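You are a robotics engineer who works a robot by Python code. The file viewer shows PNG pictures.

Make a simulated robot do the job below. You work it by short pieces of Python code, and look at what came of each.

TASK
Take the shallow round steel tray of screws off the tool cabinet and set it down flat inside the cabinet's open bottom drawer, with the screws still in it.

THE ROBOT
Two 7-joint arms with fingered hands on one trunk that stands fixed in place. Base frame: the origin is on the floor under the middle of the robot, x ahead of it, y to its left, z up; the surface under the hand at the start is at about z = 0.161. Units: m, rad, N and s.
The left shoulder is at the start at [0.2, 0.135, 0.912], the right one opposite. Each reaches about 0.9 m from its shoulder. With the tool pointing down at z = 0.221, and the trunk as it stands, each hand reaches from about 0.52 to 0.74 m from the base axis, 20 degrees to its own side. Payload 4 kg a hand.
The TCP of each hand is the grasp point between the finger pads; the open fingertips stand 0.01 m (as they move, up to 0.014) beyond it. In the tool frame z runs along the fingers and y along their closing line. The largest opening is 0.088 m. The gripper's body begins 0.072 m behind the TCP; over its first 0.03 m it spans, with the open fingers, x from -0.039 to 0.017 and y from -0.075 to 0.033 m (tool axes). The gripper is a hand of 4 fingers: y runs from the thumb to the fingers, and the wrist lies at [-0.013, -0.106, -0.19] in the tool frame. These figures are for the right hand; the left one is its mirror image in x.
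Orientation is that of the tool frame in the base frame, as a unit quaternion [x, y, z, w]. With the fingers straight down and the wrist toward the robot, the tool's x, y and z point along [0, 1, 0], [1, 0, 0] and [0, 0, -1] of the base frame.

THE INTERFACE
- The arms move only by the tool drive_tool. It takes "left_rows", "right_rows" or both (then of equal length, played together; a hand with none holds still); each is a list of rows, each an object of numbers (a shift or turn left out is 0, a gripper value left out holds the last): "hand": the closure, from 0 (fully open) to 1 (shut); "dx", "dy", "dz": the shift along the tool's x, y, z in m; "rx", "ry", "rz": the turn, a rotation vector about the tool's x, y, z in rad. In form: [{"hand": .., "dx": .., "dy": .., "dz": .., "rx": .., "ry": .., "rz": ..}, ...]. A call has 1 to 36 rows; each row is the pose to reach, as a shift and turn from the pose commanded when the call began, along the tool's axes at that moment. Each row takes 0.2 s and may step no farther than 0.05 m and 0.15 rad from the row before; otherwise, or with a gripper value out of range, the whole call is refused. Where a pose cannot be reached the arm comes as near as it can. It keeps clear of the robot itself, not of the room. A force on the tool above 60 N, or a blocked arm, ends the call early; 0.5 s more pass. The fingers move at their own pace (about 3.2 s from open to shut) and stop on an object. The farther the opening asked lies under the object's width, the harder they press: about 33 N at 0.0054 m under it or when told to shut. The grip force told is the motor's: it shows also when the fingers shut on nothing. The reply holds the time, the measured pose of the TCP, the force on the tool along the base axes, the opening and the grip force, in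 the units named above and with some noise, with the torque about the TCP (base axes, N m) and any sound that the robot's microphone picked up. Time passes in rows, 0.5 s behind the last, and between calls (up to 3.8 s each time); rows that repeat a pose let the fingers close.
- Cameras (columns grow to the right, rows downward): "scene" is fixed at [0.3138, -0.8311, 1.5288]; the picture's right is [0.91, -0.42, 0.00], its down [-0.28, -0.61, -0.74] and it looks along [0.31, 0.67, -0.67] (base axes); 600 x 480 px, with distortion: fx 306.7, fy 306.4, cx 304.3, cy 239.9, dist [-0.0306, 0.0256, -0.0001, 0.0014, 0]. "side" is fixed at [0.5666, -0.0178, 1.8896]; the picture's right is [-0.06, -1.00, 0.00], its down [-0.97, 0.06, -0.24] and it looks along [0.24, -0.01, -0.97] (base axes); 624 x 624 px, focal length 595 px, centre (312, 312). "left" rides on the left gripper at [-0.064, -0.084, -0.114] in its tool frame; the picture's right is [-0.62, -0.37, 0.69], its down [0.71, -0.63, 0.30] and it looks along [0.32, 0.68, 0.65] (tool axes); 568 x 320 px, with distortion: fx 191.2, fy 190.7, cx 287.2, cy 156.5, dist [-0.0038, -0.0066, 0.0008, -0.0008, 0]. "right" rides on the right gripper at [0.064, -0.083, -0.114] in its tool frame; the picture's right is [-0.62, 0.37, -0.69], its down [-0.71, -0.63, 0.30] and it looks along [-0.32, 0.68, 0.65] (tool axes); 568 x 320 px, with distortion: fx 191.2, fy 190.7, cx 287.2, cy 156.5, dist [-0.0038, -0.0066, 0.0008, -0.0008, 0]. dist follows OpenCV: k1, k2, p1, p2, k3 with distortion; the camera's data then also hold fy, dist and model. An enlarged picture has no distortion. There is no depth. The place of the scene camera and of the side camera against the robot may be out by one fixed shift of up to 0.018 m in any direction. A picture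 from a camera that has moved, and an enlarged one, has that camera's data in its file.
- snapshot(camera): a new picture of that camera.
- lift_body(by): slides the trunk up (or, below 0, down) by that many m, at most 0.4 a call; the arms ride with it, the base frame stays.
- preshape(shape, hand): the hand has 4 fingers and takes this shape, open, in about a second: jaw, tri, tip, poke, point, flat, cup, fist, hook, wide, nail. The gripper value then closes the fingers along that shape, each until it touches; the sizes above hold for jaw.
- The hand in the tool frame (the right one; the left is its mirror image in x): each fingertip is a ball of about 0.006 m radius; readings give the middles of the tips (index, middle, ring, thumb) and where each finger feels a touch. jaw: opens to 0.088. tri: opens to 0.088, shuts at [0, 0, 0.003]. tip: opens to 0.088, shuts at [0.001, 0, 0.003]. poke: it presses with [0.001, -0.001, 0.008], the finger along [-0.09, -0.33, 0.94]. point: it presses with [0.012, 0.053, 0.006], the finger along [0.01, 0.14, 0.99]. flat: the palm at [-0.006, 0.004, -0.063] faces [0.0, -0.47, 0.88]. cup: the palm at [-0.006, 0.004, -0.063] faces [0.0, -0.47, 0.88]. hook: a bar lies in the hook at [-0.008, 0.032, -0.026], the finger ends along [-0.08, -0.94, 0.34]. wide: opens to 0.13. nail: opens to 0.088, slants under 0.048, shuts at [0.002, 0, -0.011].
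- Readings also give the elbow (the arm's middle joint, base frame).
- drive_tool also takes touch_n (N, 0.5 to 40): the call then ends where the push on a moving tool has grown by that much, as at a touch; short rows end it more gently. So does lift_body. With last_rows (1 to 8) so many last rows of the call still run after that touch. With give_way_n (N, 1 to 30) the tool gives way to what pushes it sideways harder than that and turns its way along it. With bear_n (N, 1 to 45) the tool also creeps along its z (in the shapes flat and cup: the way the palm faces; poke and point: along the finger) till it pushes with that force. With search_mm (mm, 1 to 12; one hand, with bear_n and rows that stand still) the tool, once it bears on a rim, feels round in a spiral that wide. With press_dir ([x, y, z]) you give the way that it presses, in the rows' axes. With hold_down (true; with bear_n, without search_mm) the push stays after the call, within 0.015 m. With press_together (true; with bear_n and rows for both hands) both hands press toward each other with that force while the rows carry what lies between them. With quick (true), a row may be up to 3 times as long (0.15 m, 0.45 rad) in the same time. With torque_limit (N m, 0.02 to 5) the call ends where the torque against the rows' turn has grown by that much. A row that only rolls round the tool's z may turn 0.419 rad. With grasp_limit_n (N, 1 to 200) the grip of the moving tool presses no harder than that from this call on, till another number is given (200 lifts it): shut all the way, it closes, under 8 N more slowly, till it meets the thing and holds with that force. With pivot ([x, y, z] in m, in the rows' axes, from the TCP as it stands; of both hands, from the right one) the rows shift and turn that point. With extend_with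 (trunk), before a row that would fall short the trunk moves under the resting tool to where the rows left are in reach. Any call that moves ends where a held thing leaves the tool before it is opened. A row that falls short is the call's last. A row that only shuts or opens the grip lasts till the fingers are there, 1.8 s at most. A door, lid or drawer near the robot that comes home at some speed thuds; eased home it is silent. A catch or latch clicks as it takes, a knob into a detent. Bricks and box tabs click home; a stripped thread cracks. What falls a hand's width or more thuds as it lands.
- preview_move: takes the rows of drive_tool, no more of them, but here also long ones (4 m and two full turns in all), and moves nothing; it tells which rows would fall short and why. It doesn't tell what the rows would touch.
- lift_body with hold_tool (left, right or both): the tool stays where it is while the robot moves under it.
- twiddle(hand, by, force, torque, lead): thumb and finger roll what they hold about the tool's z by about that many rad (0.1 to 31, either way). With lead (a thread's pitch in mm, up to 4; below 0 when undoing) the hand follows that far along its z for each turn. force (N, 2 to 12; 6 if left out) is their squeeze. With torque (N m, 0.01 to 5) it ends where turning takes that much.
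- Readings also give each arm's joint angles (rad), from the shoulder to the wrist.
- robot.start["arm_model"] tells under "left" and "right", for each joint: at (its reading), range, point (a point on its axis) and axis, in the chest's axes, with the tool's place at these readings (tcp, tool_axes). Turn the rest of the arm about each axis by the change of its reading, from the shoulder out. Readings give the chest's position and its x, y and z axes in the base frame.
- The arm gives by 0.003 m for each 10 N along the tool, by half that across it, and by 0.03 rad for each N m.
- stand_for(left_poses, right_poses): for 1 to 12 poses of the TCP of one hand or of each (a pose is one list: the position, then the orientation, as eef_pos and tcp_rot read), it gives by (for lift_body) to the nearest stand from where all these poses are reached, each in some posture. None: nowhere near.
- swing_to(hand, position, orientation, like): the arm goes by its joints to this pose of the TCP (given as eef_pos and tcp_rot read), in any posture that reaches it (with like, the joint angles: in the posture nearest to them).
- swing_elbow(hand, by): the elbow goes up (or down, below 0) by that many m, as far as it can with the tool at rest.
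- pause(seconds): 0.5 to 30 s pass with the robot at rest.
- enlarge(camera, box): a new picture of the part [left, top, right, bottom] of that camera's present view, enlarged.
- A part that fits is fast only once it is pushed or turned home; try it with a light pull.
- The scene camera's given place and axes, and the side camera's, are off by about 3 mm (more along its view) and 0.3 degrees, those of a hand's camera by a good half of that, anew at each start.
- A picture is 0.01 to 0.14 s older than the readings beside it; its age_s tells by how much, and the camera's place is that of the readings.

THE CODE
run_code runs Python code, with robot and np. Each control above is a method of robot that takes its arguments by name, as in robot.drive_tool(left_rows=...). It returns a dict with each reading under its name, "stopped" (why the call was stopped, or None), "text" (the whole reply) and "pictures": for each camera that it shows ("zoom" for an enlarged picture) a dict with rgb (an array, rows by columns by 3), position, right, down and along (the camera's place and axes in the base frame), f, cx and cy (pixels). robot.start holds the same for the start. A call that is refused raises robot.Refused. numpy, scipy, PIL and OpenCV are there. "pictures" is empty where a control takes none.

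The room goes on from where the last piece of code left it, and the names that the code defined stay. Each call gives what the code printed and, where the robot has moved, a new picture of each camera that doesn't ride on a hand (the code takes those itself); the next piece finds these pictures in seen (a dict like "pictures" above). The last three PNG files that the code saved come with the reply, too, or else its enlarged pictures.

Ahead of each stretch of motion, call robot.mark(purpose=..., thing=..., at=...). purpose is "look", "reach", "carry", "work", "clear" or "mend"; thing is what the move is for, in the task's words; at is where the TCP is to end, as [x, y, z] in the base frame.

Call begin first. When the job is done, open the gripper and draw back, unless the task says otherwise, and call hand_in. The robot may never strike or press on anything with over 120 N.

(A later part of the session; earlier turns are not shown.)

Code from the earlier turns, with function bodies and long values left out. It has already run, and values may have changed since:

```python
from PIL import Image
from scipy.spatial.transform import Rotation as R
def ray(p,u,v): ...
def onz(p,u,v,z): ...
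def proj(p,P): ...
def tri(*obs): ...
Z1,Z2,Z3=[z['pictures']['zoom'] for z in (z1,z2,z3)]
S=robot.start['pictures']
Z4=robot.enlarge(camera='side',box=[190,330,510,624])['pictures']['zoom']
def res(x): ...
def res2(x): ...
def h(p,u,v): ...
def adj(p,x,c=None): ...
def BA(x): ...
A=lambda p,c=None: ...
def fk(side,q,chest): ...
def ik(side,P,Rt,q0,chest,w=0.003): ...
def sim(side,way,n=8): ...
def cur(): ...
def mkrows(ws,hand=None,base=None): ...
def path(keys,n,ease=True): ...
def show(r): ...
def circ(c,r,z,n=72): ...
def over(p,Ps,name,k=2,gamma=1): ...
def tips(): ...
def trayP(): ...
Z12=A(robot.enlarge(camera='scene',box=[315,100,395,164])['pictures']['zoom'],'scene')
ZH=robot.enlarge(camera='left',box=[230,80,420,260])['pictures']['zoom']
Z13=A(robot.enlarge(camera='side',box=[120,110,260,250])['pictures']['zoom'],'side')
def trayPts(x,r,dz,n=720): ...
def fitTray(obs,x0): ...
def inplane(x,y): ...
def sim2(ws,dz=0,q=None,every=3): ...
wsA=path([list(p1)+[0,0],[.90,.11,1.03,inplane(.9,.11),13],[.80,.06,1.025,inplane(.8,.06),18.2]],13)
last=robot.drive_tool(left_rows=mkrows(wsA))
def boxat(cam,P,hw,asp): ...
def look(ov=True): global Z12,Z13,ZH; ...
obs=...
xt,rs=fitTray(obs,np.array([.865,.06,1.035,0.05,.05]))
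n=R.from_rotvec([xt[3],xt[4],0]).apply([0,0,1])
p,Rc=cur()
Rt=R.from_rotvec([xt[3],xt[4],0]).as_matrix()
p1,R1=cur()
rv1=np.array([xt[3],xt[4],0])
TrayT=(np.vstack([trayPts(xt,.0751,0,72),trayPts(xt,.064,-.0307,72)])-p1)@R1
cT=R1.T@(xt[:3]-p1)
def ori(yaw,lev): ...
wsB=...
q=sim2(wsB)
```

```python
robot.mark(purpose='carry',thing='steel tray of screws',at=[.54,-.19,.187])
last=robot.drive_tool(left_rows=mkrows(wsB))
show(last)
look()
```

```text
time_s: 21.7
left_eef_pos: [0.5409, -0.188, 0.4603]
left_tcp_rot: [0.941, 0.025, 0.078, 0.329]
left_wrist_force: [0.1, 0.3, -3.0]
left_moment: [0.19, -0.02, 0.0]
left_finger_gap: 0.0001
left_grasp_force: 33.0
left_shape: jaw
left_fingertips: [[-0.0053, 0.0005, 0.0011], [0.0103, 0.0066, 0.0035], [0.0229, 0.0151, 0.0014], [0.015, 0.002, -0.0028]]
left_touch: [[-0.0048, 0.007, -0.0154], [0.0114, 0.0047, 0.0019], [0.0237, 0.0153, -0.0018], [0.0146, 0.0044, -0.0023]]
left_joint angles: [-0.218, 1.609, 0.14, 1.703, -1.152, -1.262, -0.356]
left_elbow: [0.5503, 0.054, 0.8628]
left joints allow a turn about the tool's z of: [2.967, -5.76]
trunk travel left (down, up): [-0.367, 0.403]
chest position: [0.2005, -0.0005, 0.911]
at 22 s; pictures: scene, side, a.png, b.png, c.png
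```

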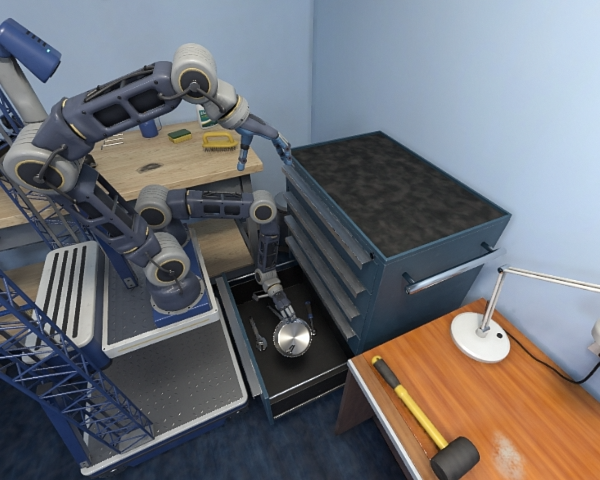

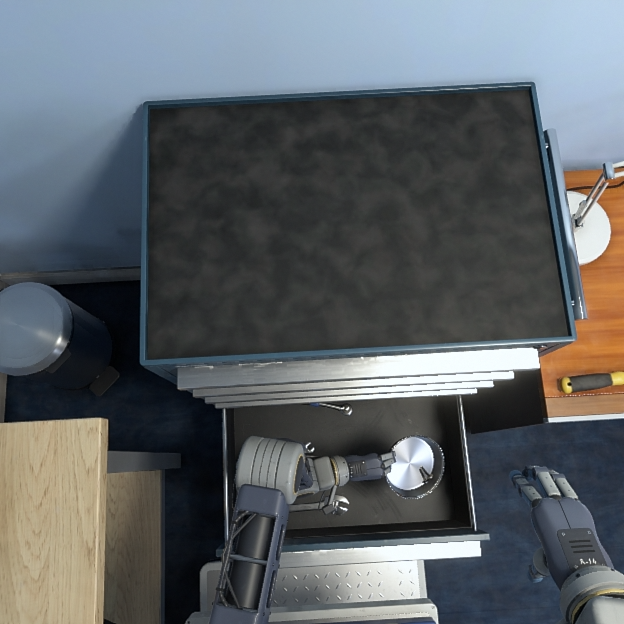

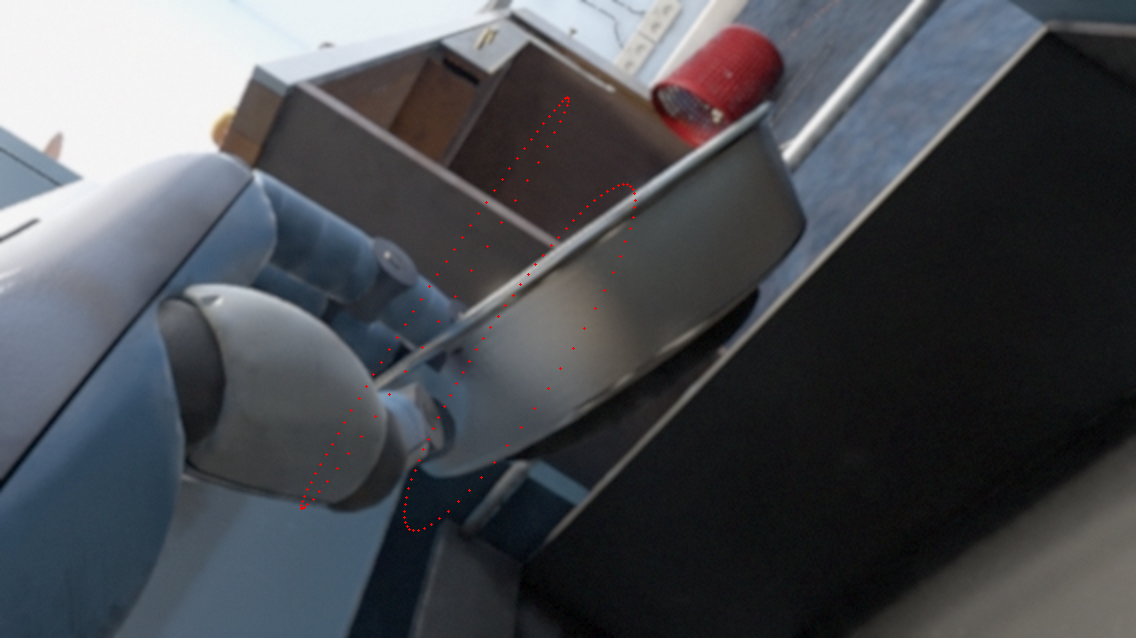

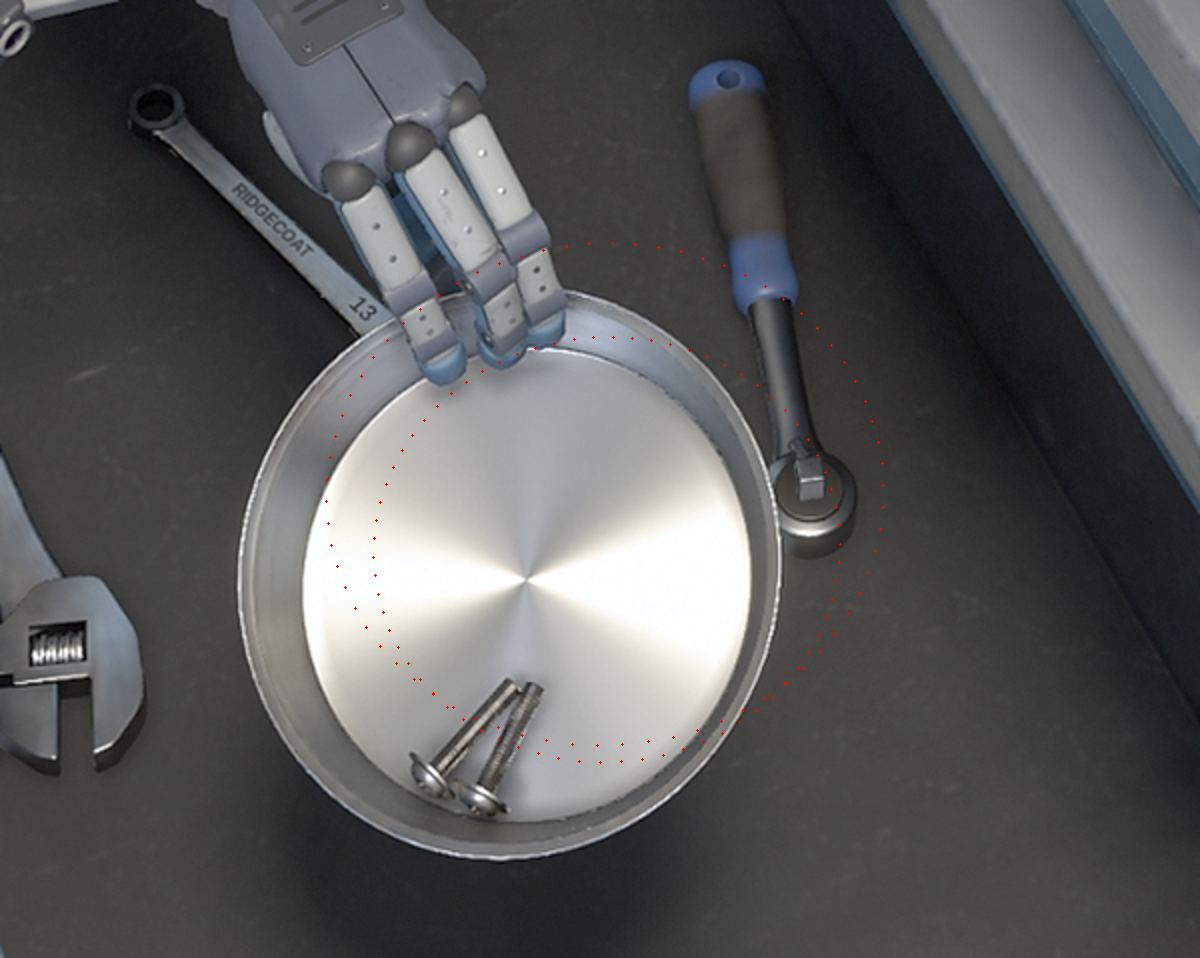

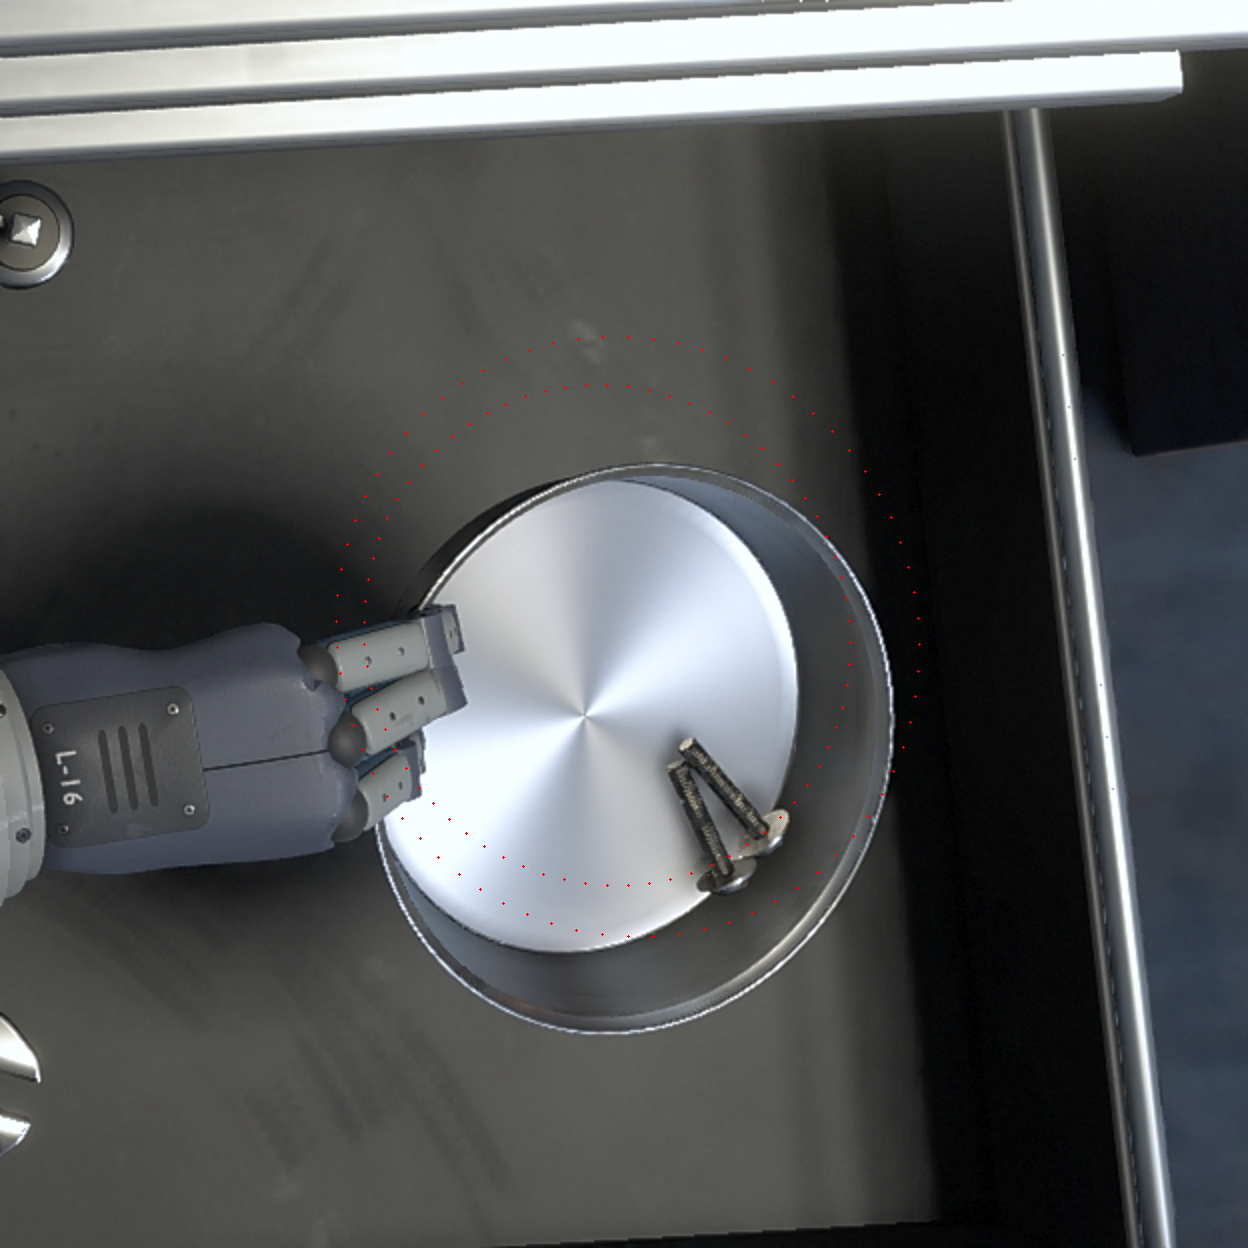

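```python
obs=[(Z13,[(650,462),(760,487),(850,572),(893,720),(860,870),(770,975),(610,1034),(490,1003),(410,920),(377,830),(440,580),(530,500)],.0751,0),
(Z13,[(620,481),(720,520),(785,612),(797,700),(775,800),(660,928),(560,952),(450,920)],.0634,-.029),
(Z12,[(238,580),(265,455),(350,345),(590,293),(690,349),(760,450),(783,560),(750,705),(650,816),(500,860),(370,827),(275,720)],.0751,0),
(Z12,[(303,590),(335,460),(400,385),(600,359),(700,437),(751,580),(710,725),(580,815),(350,730)],.0634,-.029),
(ZH,[(772,103),(600,222),(450,330)],.0751,0)]
xt,rs=fitTray(obs,np.array([.54,-.258,.46,0.25,-.2]));print(xt,rs.round(1))
def rep():
    global n
    n=R.from_rotvec([xt[3],xt[4],0]).apply([0,0,1]);print('normal',n,np.degrees(np.arccos(n[2])),np.degrees(np.arctan2(n[1],n[0])))
    print('lowest',trayPts(xt,.064,-.0307)[:,2].min(),trayPts(xt,.045,-.04)[:,2].min())
    p,Rc=cur();Rt=R.from_rotvec([xt[3],xt[4],0]).as_matrix()
    for t in list(last['left_touch'])+list(last['left_fingertips'])+[[0,0,0],[-.064,-.084,-.114],[.013,-.106,-.19]]:
        if t is None: continue
        l=Rt.T@(p+Rc@t-xt[:3]);print(np.hypot(*l[:2]).round(4),l[2].round(4),np.degrees(np.arctan2(-l[1],-l[0])).round(1))
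    print('in tool',Rc.T@(xt[:3]-p),Rc.T@n)
rep()
print(cur()[1])
```

```text
[ 0.52910385 -0.25679013  0.45941588  0.30386806 -0.30314804] [ 1.2  0.4  1.5  1.6  5.3  0.7  2.1  2.2  2.6  1.3  0.   0.4  0.5  0.4  1.6  0.5  1.1  0.7  2.2  0.1  1.   0.1  0.4  1.2  0.   1.9  1.7  0.8  2.2  3.9  0.4  4.6  0.5  3.8  5.8  3.5  8.8  3.9  1.7
  1.2  4.4 20.5  4.1  7.9]
normal [-0.29392502 -0.29462314  0.90928834] 24.592809615419412 -134.9320376181511
lowest 0.40486608358990384 0.4043168634217432
0.0739 -0.0076 -94.6
0.0655 -0.0225 -108.2
0.0697 -0.0144 -120.0
0.0702 -0.021 -109.7
0.0638 -0.0221 -93.0
0.0629 -0.0217 -108.3
0.067 -0.0163 -120.4
0.0719 -0.0228 -109.2
0.0659 -0.0229 -97.3
0.2117 -0.0124 -71.5
0.2824 -0.0022 -91.3
in tool [-0.01851737  0.05331853  0.04106402] [-0.20048256  0.79807106 -0.56823351]
[[ 0.98658778 -0.00427216  0.16317567]
 [ 0.09833162 -0.7823618  -0.61501293]
 [ 0.13028985  0.62280957 -0.77144851]]
at 22 s; pictures: none, as the robot has not moved
```

```python
p1,R1=cur()
TrayT=(np.vstack([trayPts(xt,.0751,0,72),trayPts(xt,.064,-.0307,72)])-p1)@R1
cT=R1.T@(xt[:3]-p1);nT=R1.T@n
last=robot.lift_body(by=-0.19)
show(last)
look()
```

```text
time_s: 24.6
left_eef_pos: [0.5418, -0.189, 0.2711]
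left_tcp_rot: [0.941, 0.026, 0.079, 0.329]
left_wrist_force: [0.6, -0.3, -2.6]
left_moment: [0.18, -0.05, 0.0]
left_finger_gap: 0.0001
left_grasp_force: 32.8
left_shape: jaw
left_fingertips: [[-0.0053, 0.0005, 0.0011], [0.0103, 0.0066, 0.0035], [0.0229, 0.0151, 0.0014], [0.015, 0.002, -0.0028]]
left_touch: [[-0.0045, 0.0073, -0.0152], [0.0113, 0.0046, 0.0006], [0.0242, 0.015, -0.002], [0.0142, 0.004, -0.0021]]
left_joint angles: [-0.223, 1.607, 0.136, 1.702, -1.148, -1.267, -0.353]
left_elbow: [0.5482, 0.0529, 0.6705]
trunk travel left (down, up): [-0.177, 0.593]
chest position: [0.2009, -0.0005, 0.7216]
at 25 s; pictures: scene, side, a.png, b.png, c.png
```

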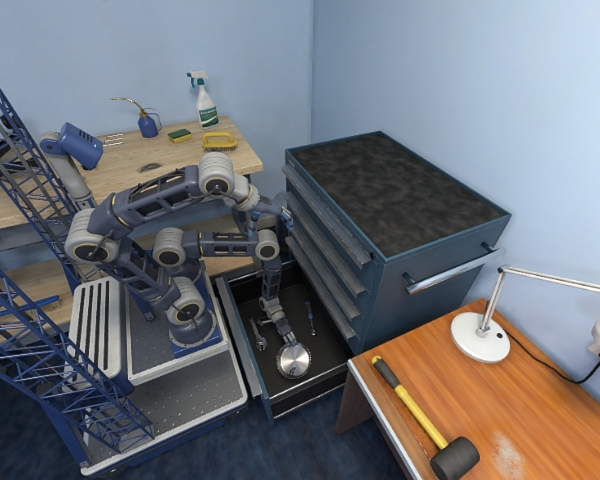

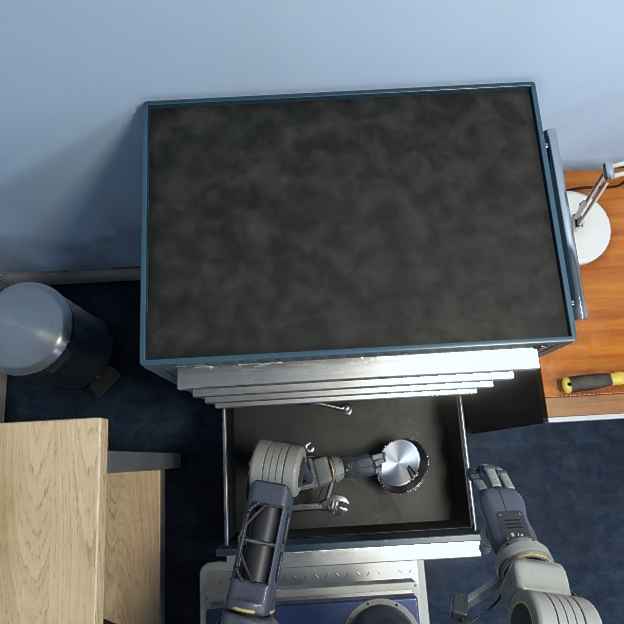

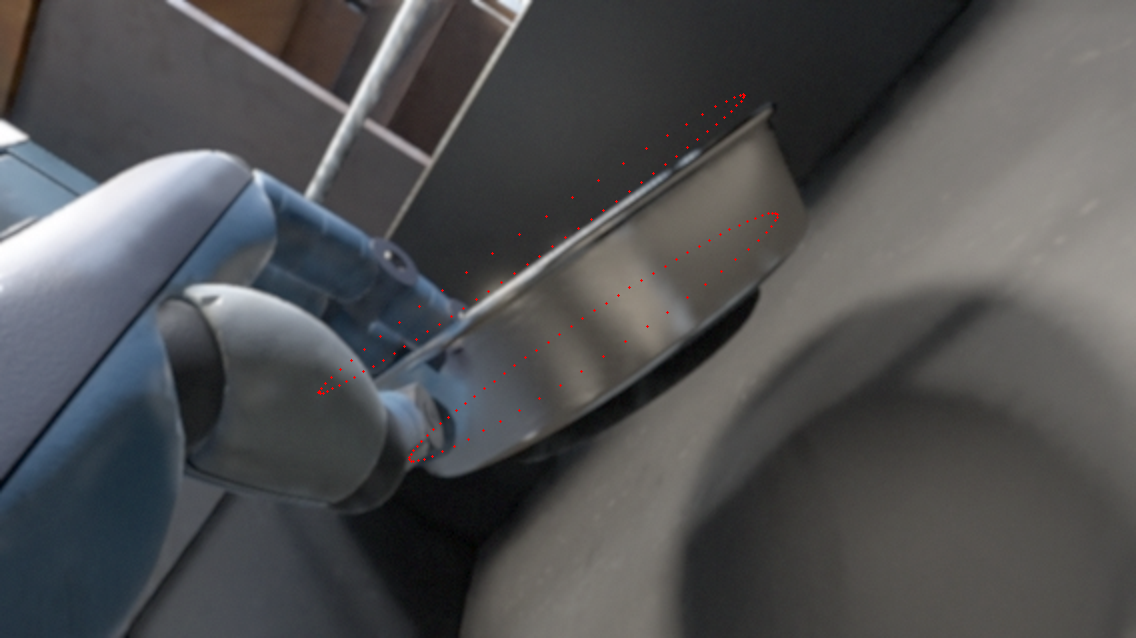

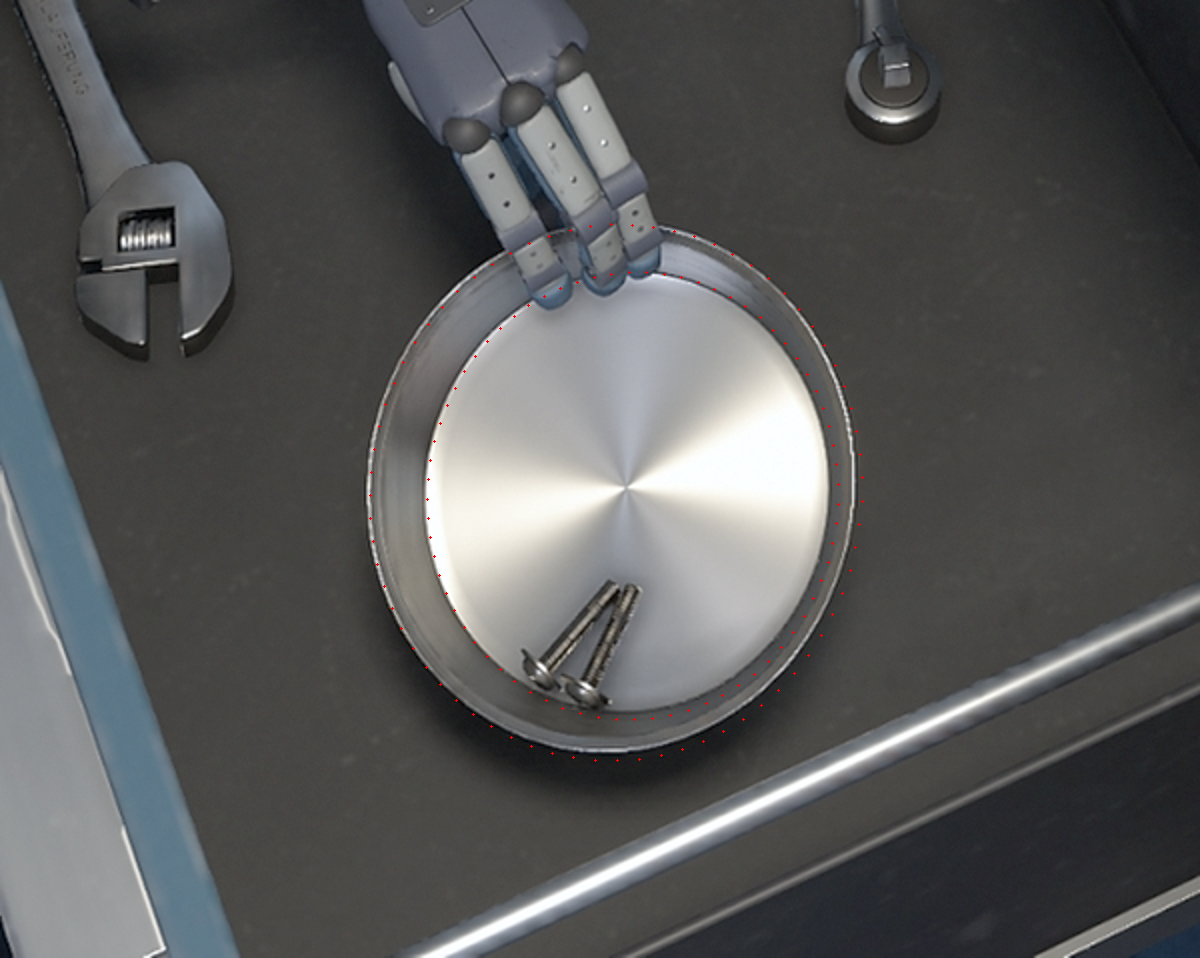

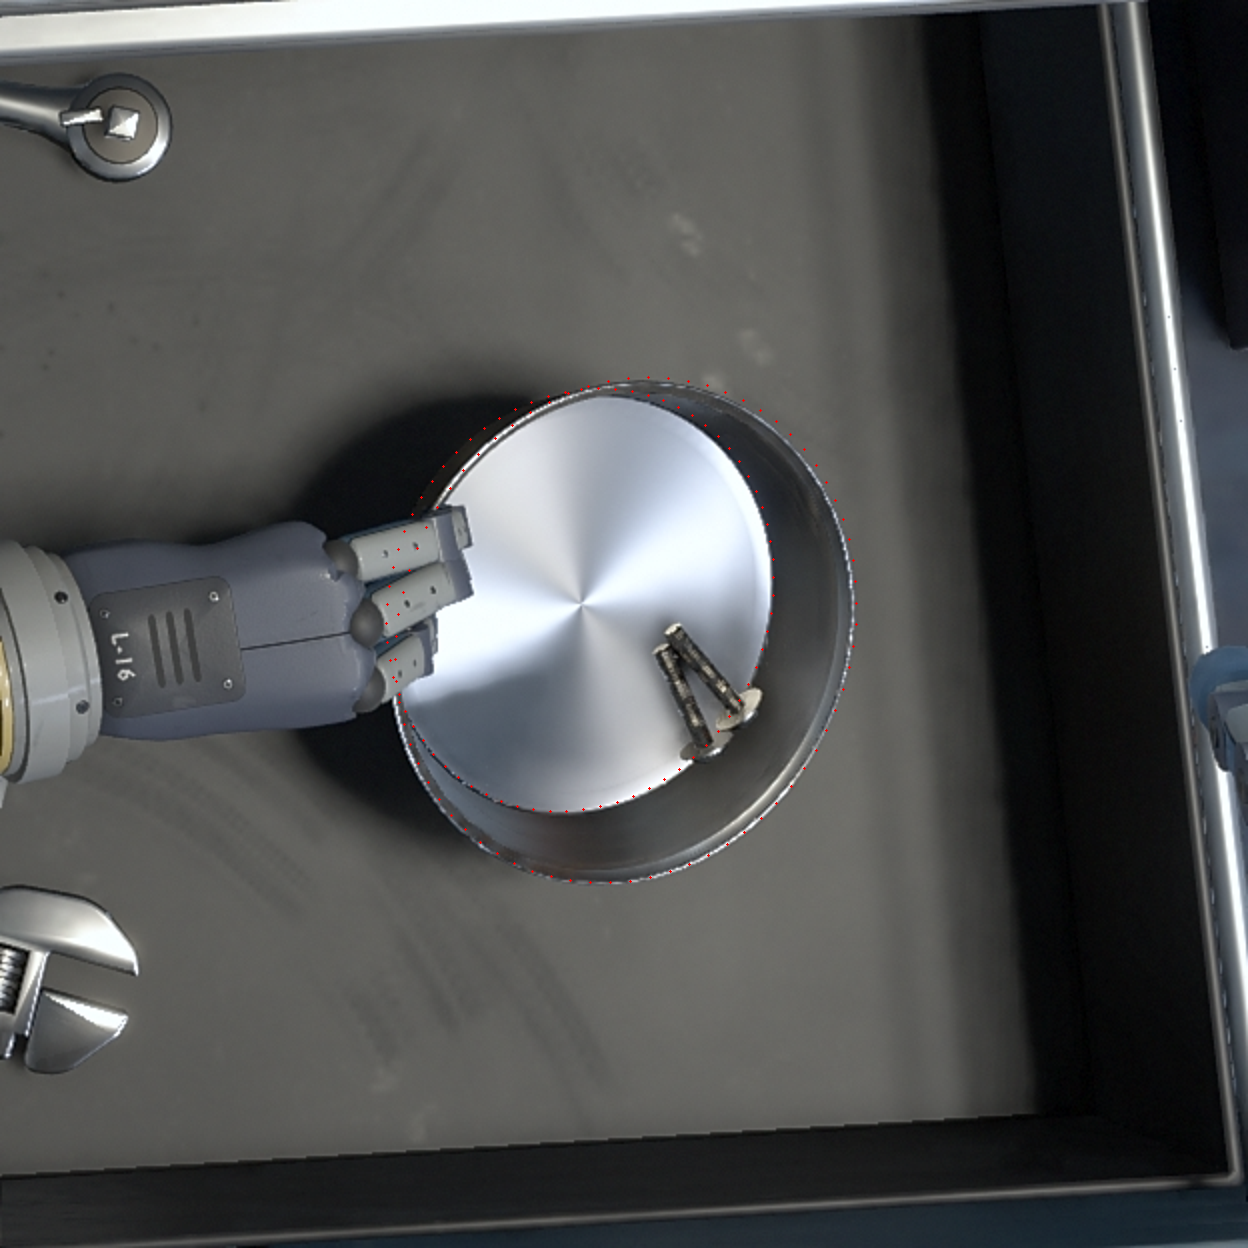

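```python
p1,R1=cur()
def ori(roll,pitch):
    return R.from_euler('x',-pitch,degrees=True).as_matrix()@R.from_euler('y',roll,degrees=True).as_matrix()@R1
print('normal after',ori(15,4)@nT,'wrist',ori(15,4)@[.013,-.106,-.19],'cam',ori(15,4)@[-.064,-.084,-.114])
zs=np.r_[np.linspace(p1[2],.196,17)[1:],np.arange(.193,.1775,-.002)]
fz=lambda ks,vs:np.interp(-zs,-np.array(ks),vs)
ws=np.c_[fz([p1[2],.213],[p1[0],.552]),fz([p1[2],.21,.183],[p1[1],-.19,-.183]),zs,fz([p1[2],.21],[0,15]),fz([p1[2],.21],[0,4])]
robot.mark(purpose='carry',thing='steel tray of screws',at=[.552,-.183,.183])
last=robot.drive_tool(left_rows=mkrows(ws),touch_n=4.5)
show(last)
look(False)
```

```text
normal after [-0.04900468 -0.22799568  0.97242815] wrist [0.00356587 0.20640454 0.0699246 ] cam [-0.07192729  0.13232447  0.03827138]
time_s: 29.5
left_eef_pos: [0.5507, -0.1841, 0.1871]
left_tcp_rot: [0.929, 0.068, -0.045, 0.362]
left_wrist_force: [-0.2, 0.8, -0.7]
left_moment: [-0.12, -0.03, -0.04]
left_finger_gap: 0.0001
left_grasp_force: 32.6
left_shape: jaw
left_fingertips: [[-0.0052, 0.0013, 0.0015], [0.0106, 0.009, 0.003], [0.0231, 0.0151, 0.0014], [0.015, 0.002, -0.0028]]
left_touch: [[-0.0047, -0.0019, -0.0003], [0.0127, 0.0052, 0.0017], [0.023, 0.0122, 0.0001], [0.0131, 0.0028, -0.0017]]
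left_joint angles: [-0.204, 1.89, 0.115, 1.25, -1.326, -1.278, 0.105]
left_elbow: [0.5226, 0.0653, 0.5738]
left joints allow a turn about the tool's z of: [3.316, -4.712]
trunk travel left (down, up): [-0.177, 0.593]
chest position: [0.2008, -0.0005, 0.7216]
stopped in row 22 (left hand): the force on the tool changed by as much as was asked; the commanded pose now lies on the row's line, as far along as the tool got
at 30 s; pictures: scene, side, a.png, b.png, c.png
```

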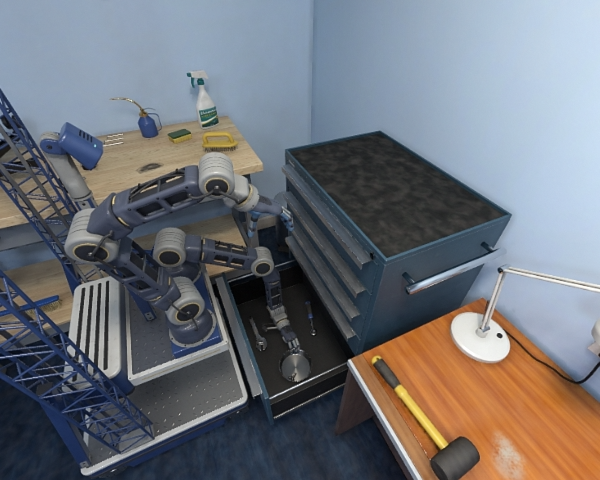

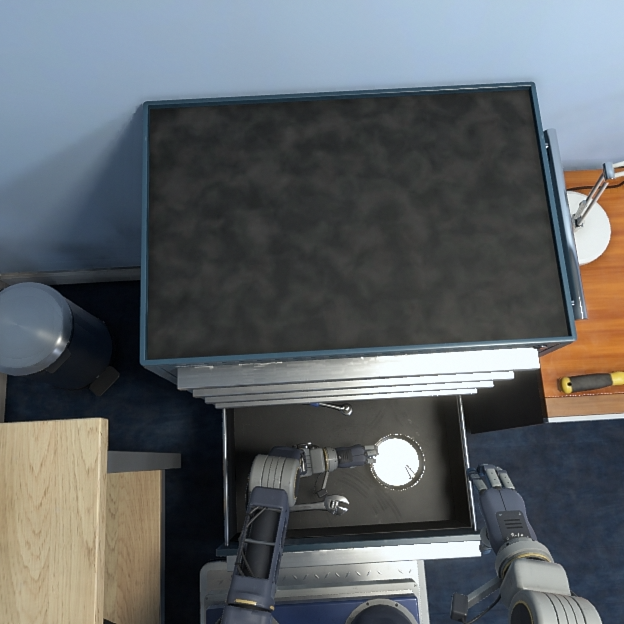

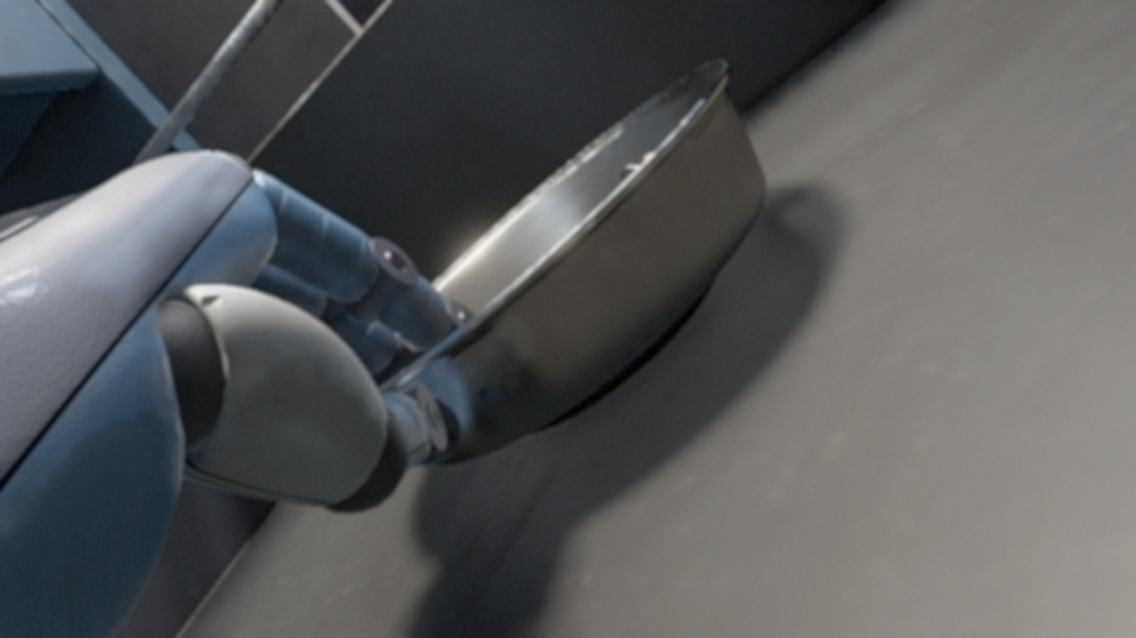

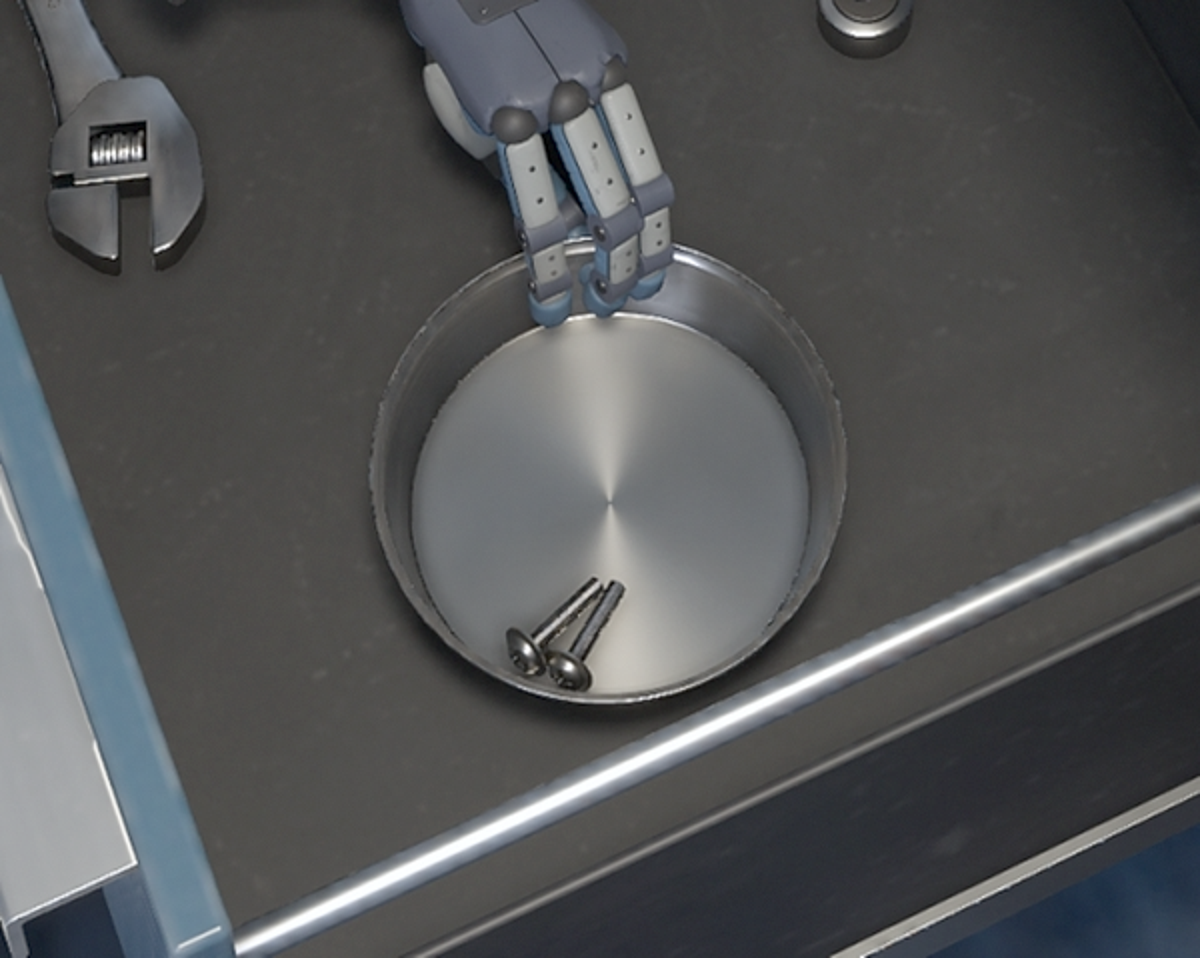

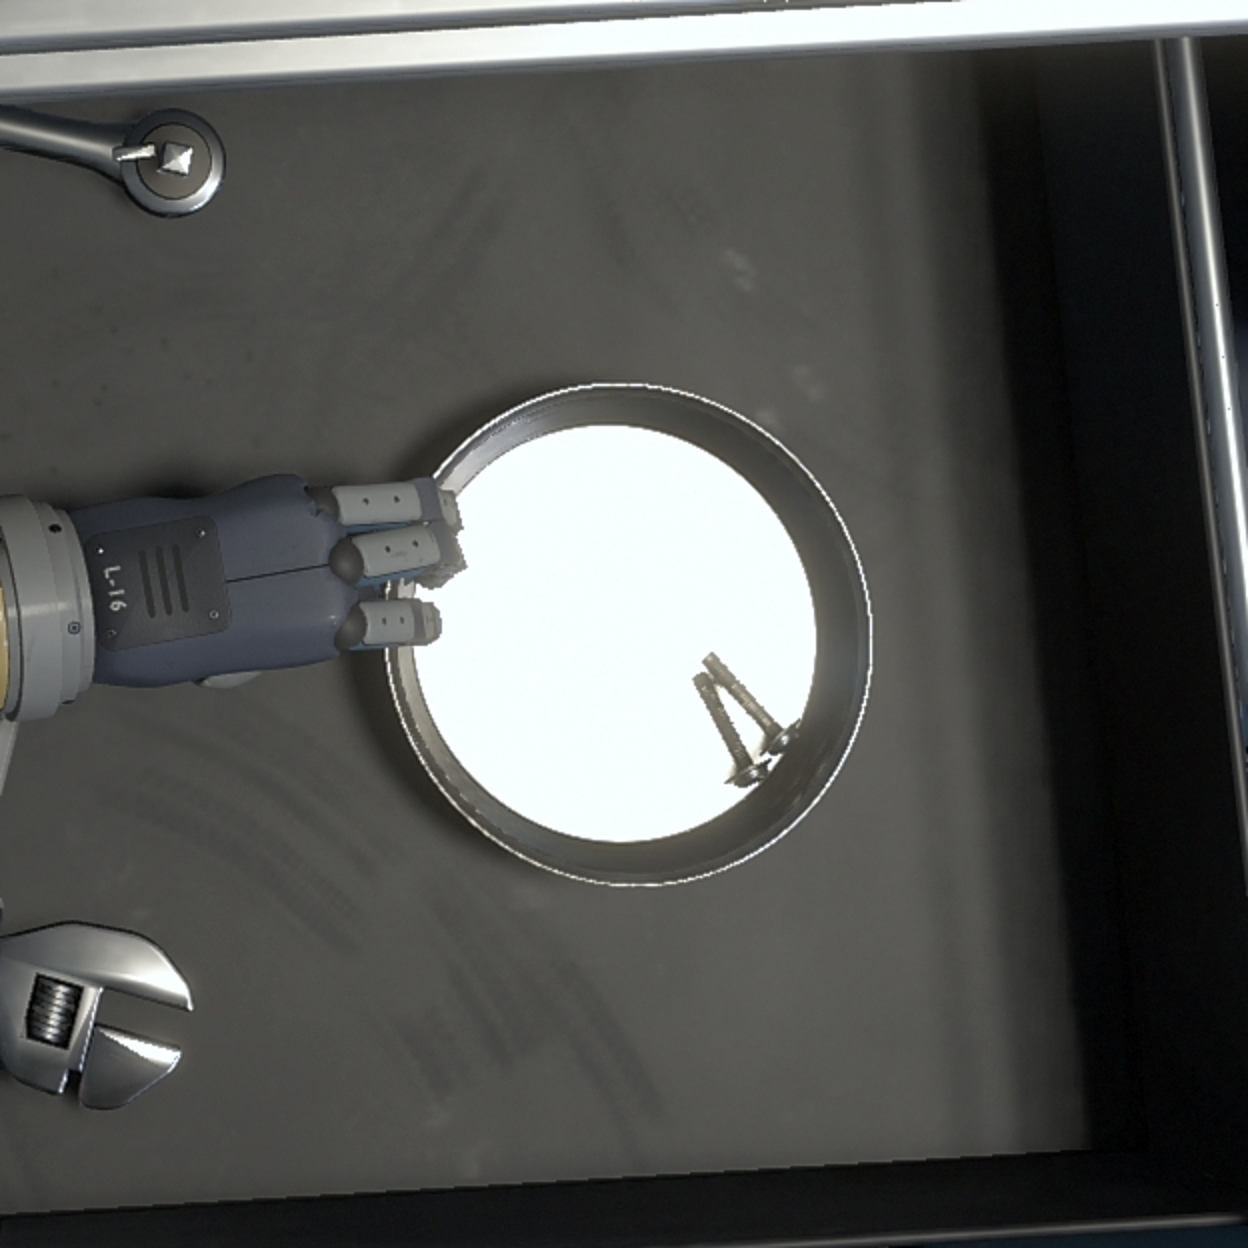

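```python
obs=[(Z13,[(620,384),(740,416),(830,503),(872,640),(835,772),(750,856),(635,886),(520,854),(430,770),(387,660),(460,452),(530,401)],.0751,0),
(Z13,[(610,425),(710,452),(785,525),(817,635),(720,815),(620,842),(520,812),(440,730)],.0634,-.029),
(Z12,[(370,480),(400,357),(480,275),(700,250),(800,330),(847,470),(815,585),(730,668),(610,704),(490,676),(405,593)],.0751,0),
(Z12,[(412,500),(450,395),(620,312),(740,362),(809,500)],.0634,-.029)]
xt,rs=fitTray(obs,np.array([.54,-.254,.205,0.02,0.01]));print(xt,rs.round(1));rep()
p,Rc=cur();print(Rc)
for t in [[-0.0054, 0.0212, 0.0028], [0.0089, 0.0215, 0.0027], [0.0231, 0.021, -0.0003], [-0.0005, -0.0209, 0.0026],[0.0231,0.026,0],[0,-.026,.0026]]:
    P=p+Rc@t;print(P.round(4),np.linalg.norm(P[:2]-xt[:2]).round(4))
print(tips())
```

```text
[ 0.54006764 -0.25059958  0.20912248 -0.00017122  0.00433841] [3.1 2.  1.9 0.3 2.1 1.5 1.8 4.3 5.6 4.3 7.5 3.  2.  0.4 0.2 0.5 1.2 1.6 4.2 3.9 1.3 0.4 0.5 0.9 4.2 3.1 1.6 2.3 0.4 0.3 2.4 1.2 0.1 1.2 3.6 1.8]
normal [0.00433839 0.00017122 0.99999057] 0.24876590257761916 2.2600723814385457
lowest 0.1781448946109569 0.16892747518318874
0.0679 -0.0224 -94.9
0.0672 -0.0214 -110.9
0.0694 -0.0169 -120.6
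0.0711 -0.0205 -109.9
0.0643 -0.0215 -95.1
0.0631 -0.0195 -110.9
0.0671 -0.0159 -122.3
0.0731 -0.0205 -110.8
0.0674 -0.022 -99.2
0.2085 0.014 -72.7
0.2741 0.0452 -92.7
in tool [-0.01964513  0.06144727  0.02930072] [-0.12844653  0.66654506 -0.73431544]
[[ 0.98671175  0.15880744 -0.03435279]
 [ 0.09369523 -0.72886301 -0.67821819]
 [-0.13274457  0.66598717 -0.7340572 ]]
[ 0.5486 -0.202   0.1999] 0.0494
[ 0.5628 -0.2008  0.1983] 0.0548
[ 0.5768 -0.197   0.1982] 0.065
[ 0.5468 -0.1707  0.1713] 0.0802
[ 0.5776 -0.2009  0.2013] 0.0623
[ 0.5465 -0.1669  0.1679] 0.0839
[[ 0.54572402 -0.18655206  0.18755497]
 [ 0.56248535 -0.19170125  0.18948462]
 [ 0.57584294 -0.19389098  0.19306233]
 [ 0.56591448 -0.18225329  0.18849617]]
at 30 s; pictures: none, as the robot has not moved
```

```python
p1,R1=cur()
hs=np.maximum(0,0.99-0.06*np.arange(1,25))
dy=[0,-.002,-.003,-.002,-.001,.001,.003,.006,.009,.012,.014,.015]+[.015]*12
dz=[0,.002,.004,.006,.009,.012,.016,.022,.03,.042,.058,.08,.108,.14,.174,.208,.24,.268,.292,.311,.325,.334,.339,.34]
ws=np.array([[p1[0]-.01*z/.34,p1[1]+y,p1[2]+z,0,0] for y,z in zip(dy,dz)])
ok=True
for w,hh in zip(ws[:13],hs):
    g=.006+.044*(1-hh);o=[]
    for t in([0,-g,.0026],[.023,g,0]):
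        P=w[:3]+R1@t;o+=[np.linalg.norm(P[:2]-xt[:2]),P[2]]
    print(np.round(o,4))
rows=mkrows(ws,hand=hs)
pv=robot.preview_move(left_rows=rows)['text'];print(pv)
if pv.startswith('every row'):
    robot.mark(purpose='clear',thing='steel tray of screws',at=[float(v) for v in ws[-1,:3].round(3)])
    last=robot.drive_tool(left_rows=rows);show(last)
    c=xt[:3];P=np.vstack([circ(c,.0751,c[2]),circ(c,.0634,c[2]-.029)])
    Z12=A(robot.enlarge(camera='scene',box=boxat('scene',c,42,.8))['pictures']['zoom'],'scene');over(Z12,P,'b.png',gamma=.7)
    Z14=robot.enlarge(camera='scene',box=[190,240,400,440])['pictures']['zoom']
    Image.fromarray(np.hstack([Z3['rgb'],Z14['rgb']])).save('a.png')
    Z15=robot.enlarge(camera='side',box=[190,330,510,624])['pictures']['zoom']
    Image.fromarray(np.hstack([Z4['rgb'],Z15['rgb']])).save('c.png')
```

```text
[0.0719 0.1791 0.0711 0.1901]
[0.0718 0.1794 0.0679 0.1939]
[0.0727 0.1796 0.0656 0.1976]
[0.0755 0.1799 0.065  0.2014]
[0.0784 0.1811 0.0645 0.2061]
[0.0822 0.1824 0.0647 0.2109]
[0.0861 0.1846 0.0649 0.2166]
[0.091  0.1888 0.066  0.2244]
[0.0959 0.1951 0.067  0.2342]
[0.1008 0.2053 0.0679 0.2479]
[0.1046 0.2196 0.0679 0.2657]
[0.1075 0.2398 0.067  0.2894]
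[0.1094 0.266  0.0652 0.3192]
every row is in reach
left fingertips at the last pose, as now bent (base frame): [[0.538, -0.176, 0.526], [0.555, -0.18, 0.528], [0.568, -0.183, 0.533], [0.558, -0.171, 0.528]]
time_s: 35.1
left_eef_pos: [0.5424, -0.1732, 0.5266]
left_tcp_rot: [0.931, 0.07, -0.047, 0.356]
left_wrist_force: [0.3, 1.1, -0.7]
left_moment: [-0.02, 0.01, -0.02]
left_finger_gap: 0.0873
left_grasp_force: 0.1
left_shape: jaw
left_fingertips: [[-0.0045, 0.0492, 0.0016], [0.0105, 0.0491, 0.004], [0.0233, 0.0503, 0.0007], [0.0005, -0.0504, 0.0015]]
left_joint angles: [-0.134, 0.922, 0.175, 2.187, -1.264, -1.227, 0.134]
left_elbow: [0.5039, 0.0848, 0.9108]
left joints allow a turn about the tool's z of: [4.712, -2.269]
trunk travel left (down, up): [-0.177, 0.593]
chest position: [0.201, -0.001, 0.7228]
at 35 s; pictures: scene, side, b.png, a.png, c.png
```

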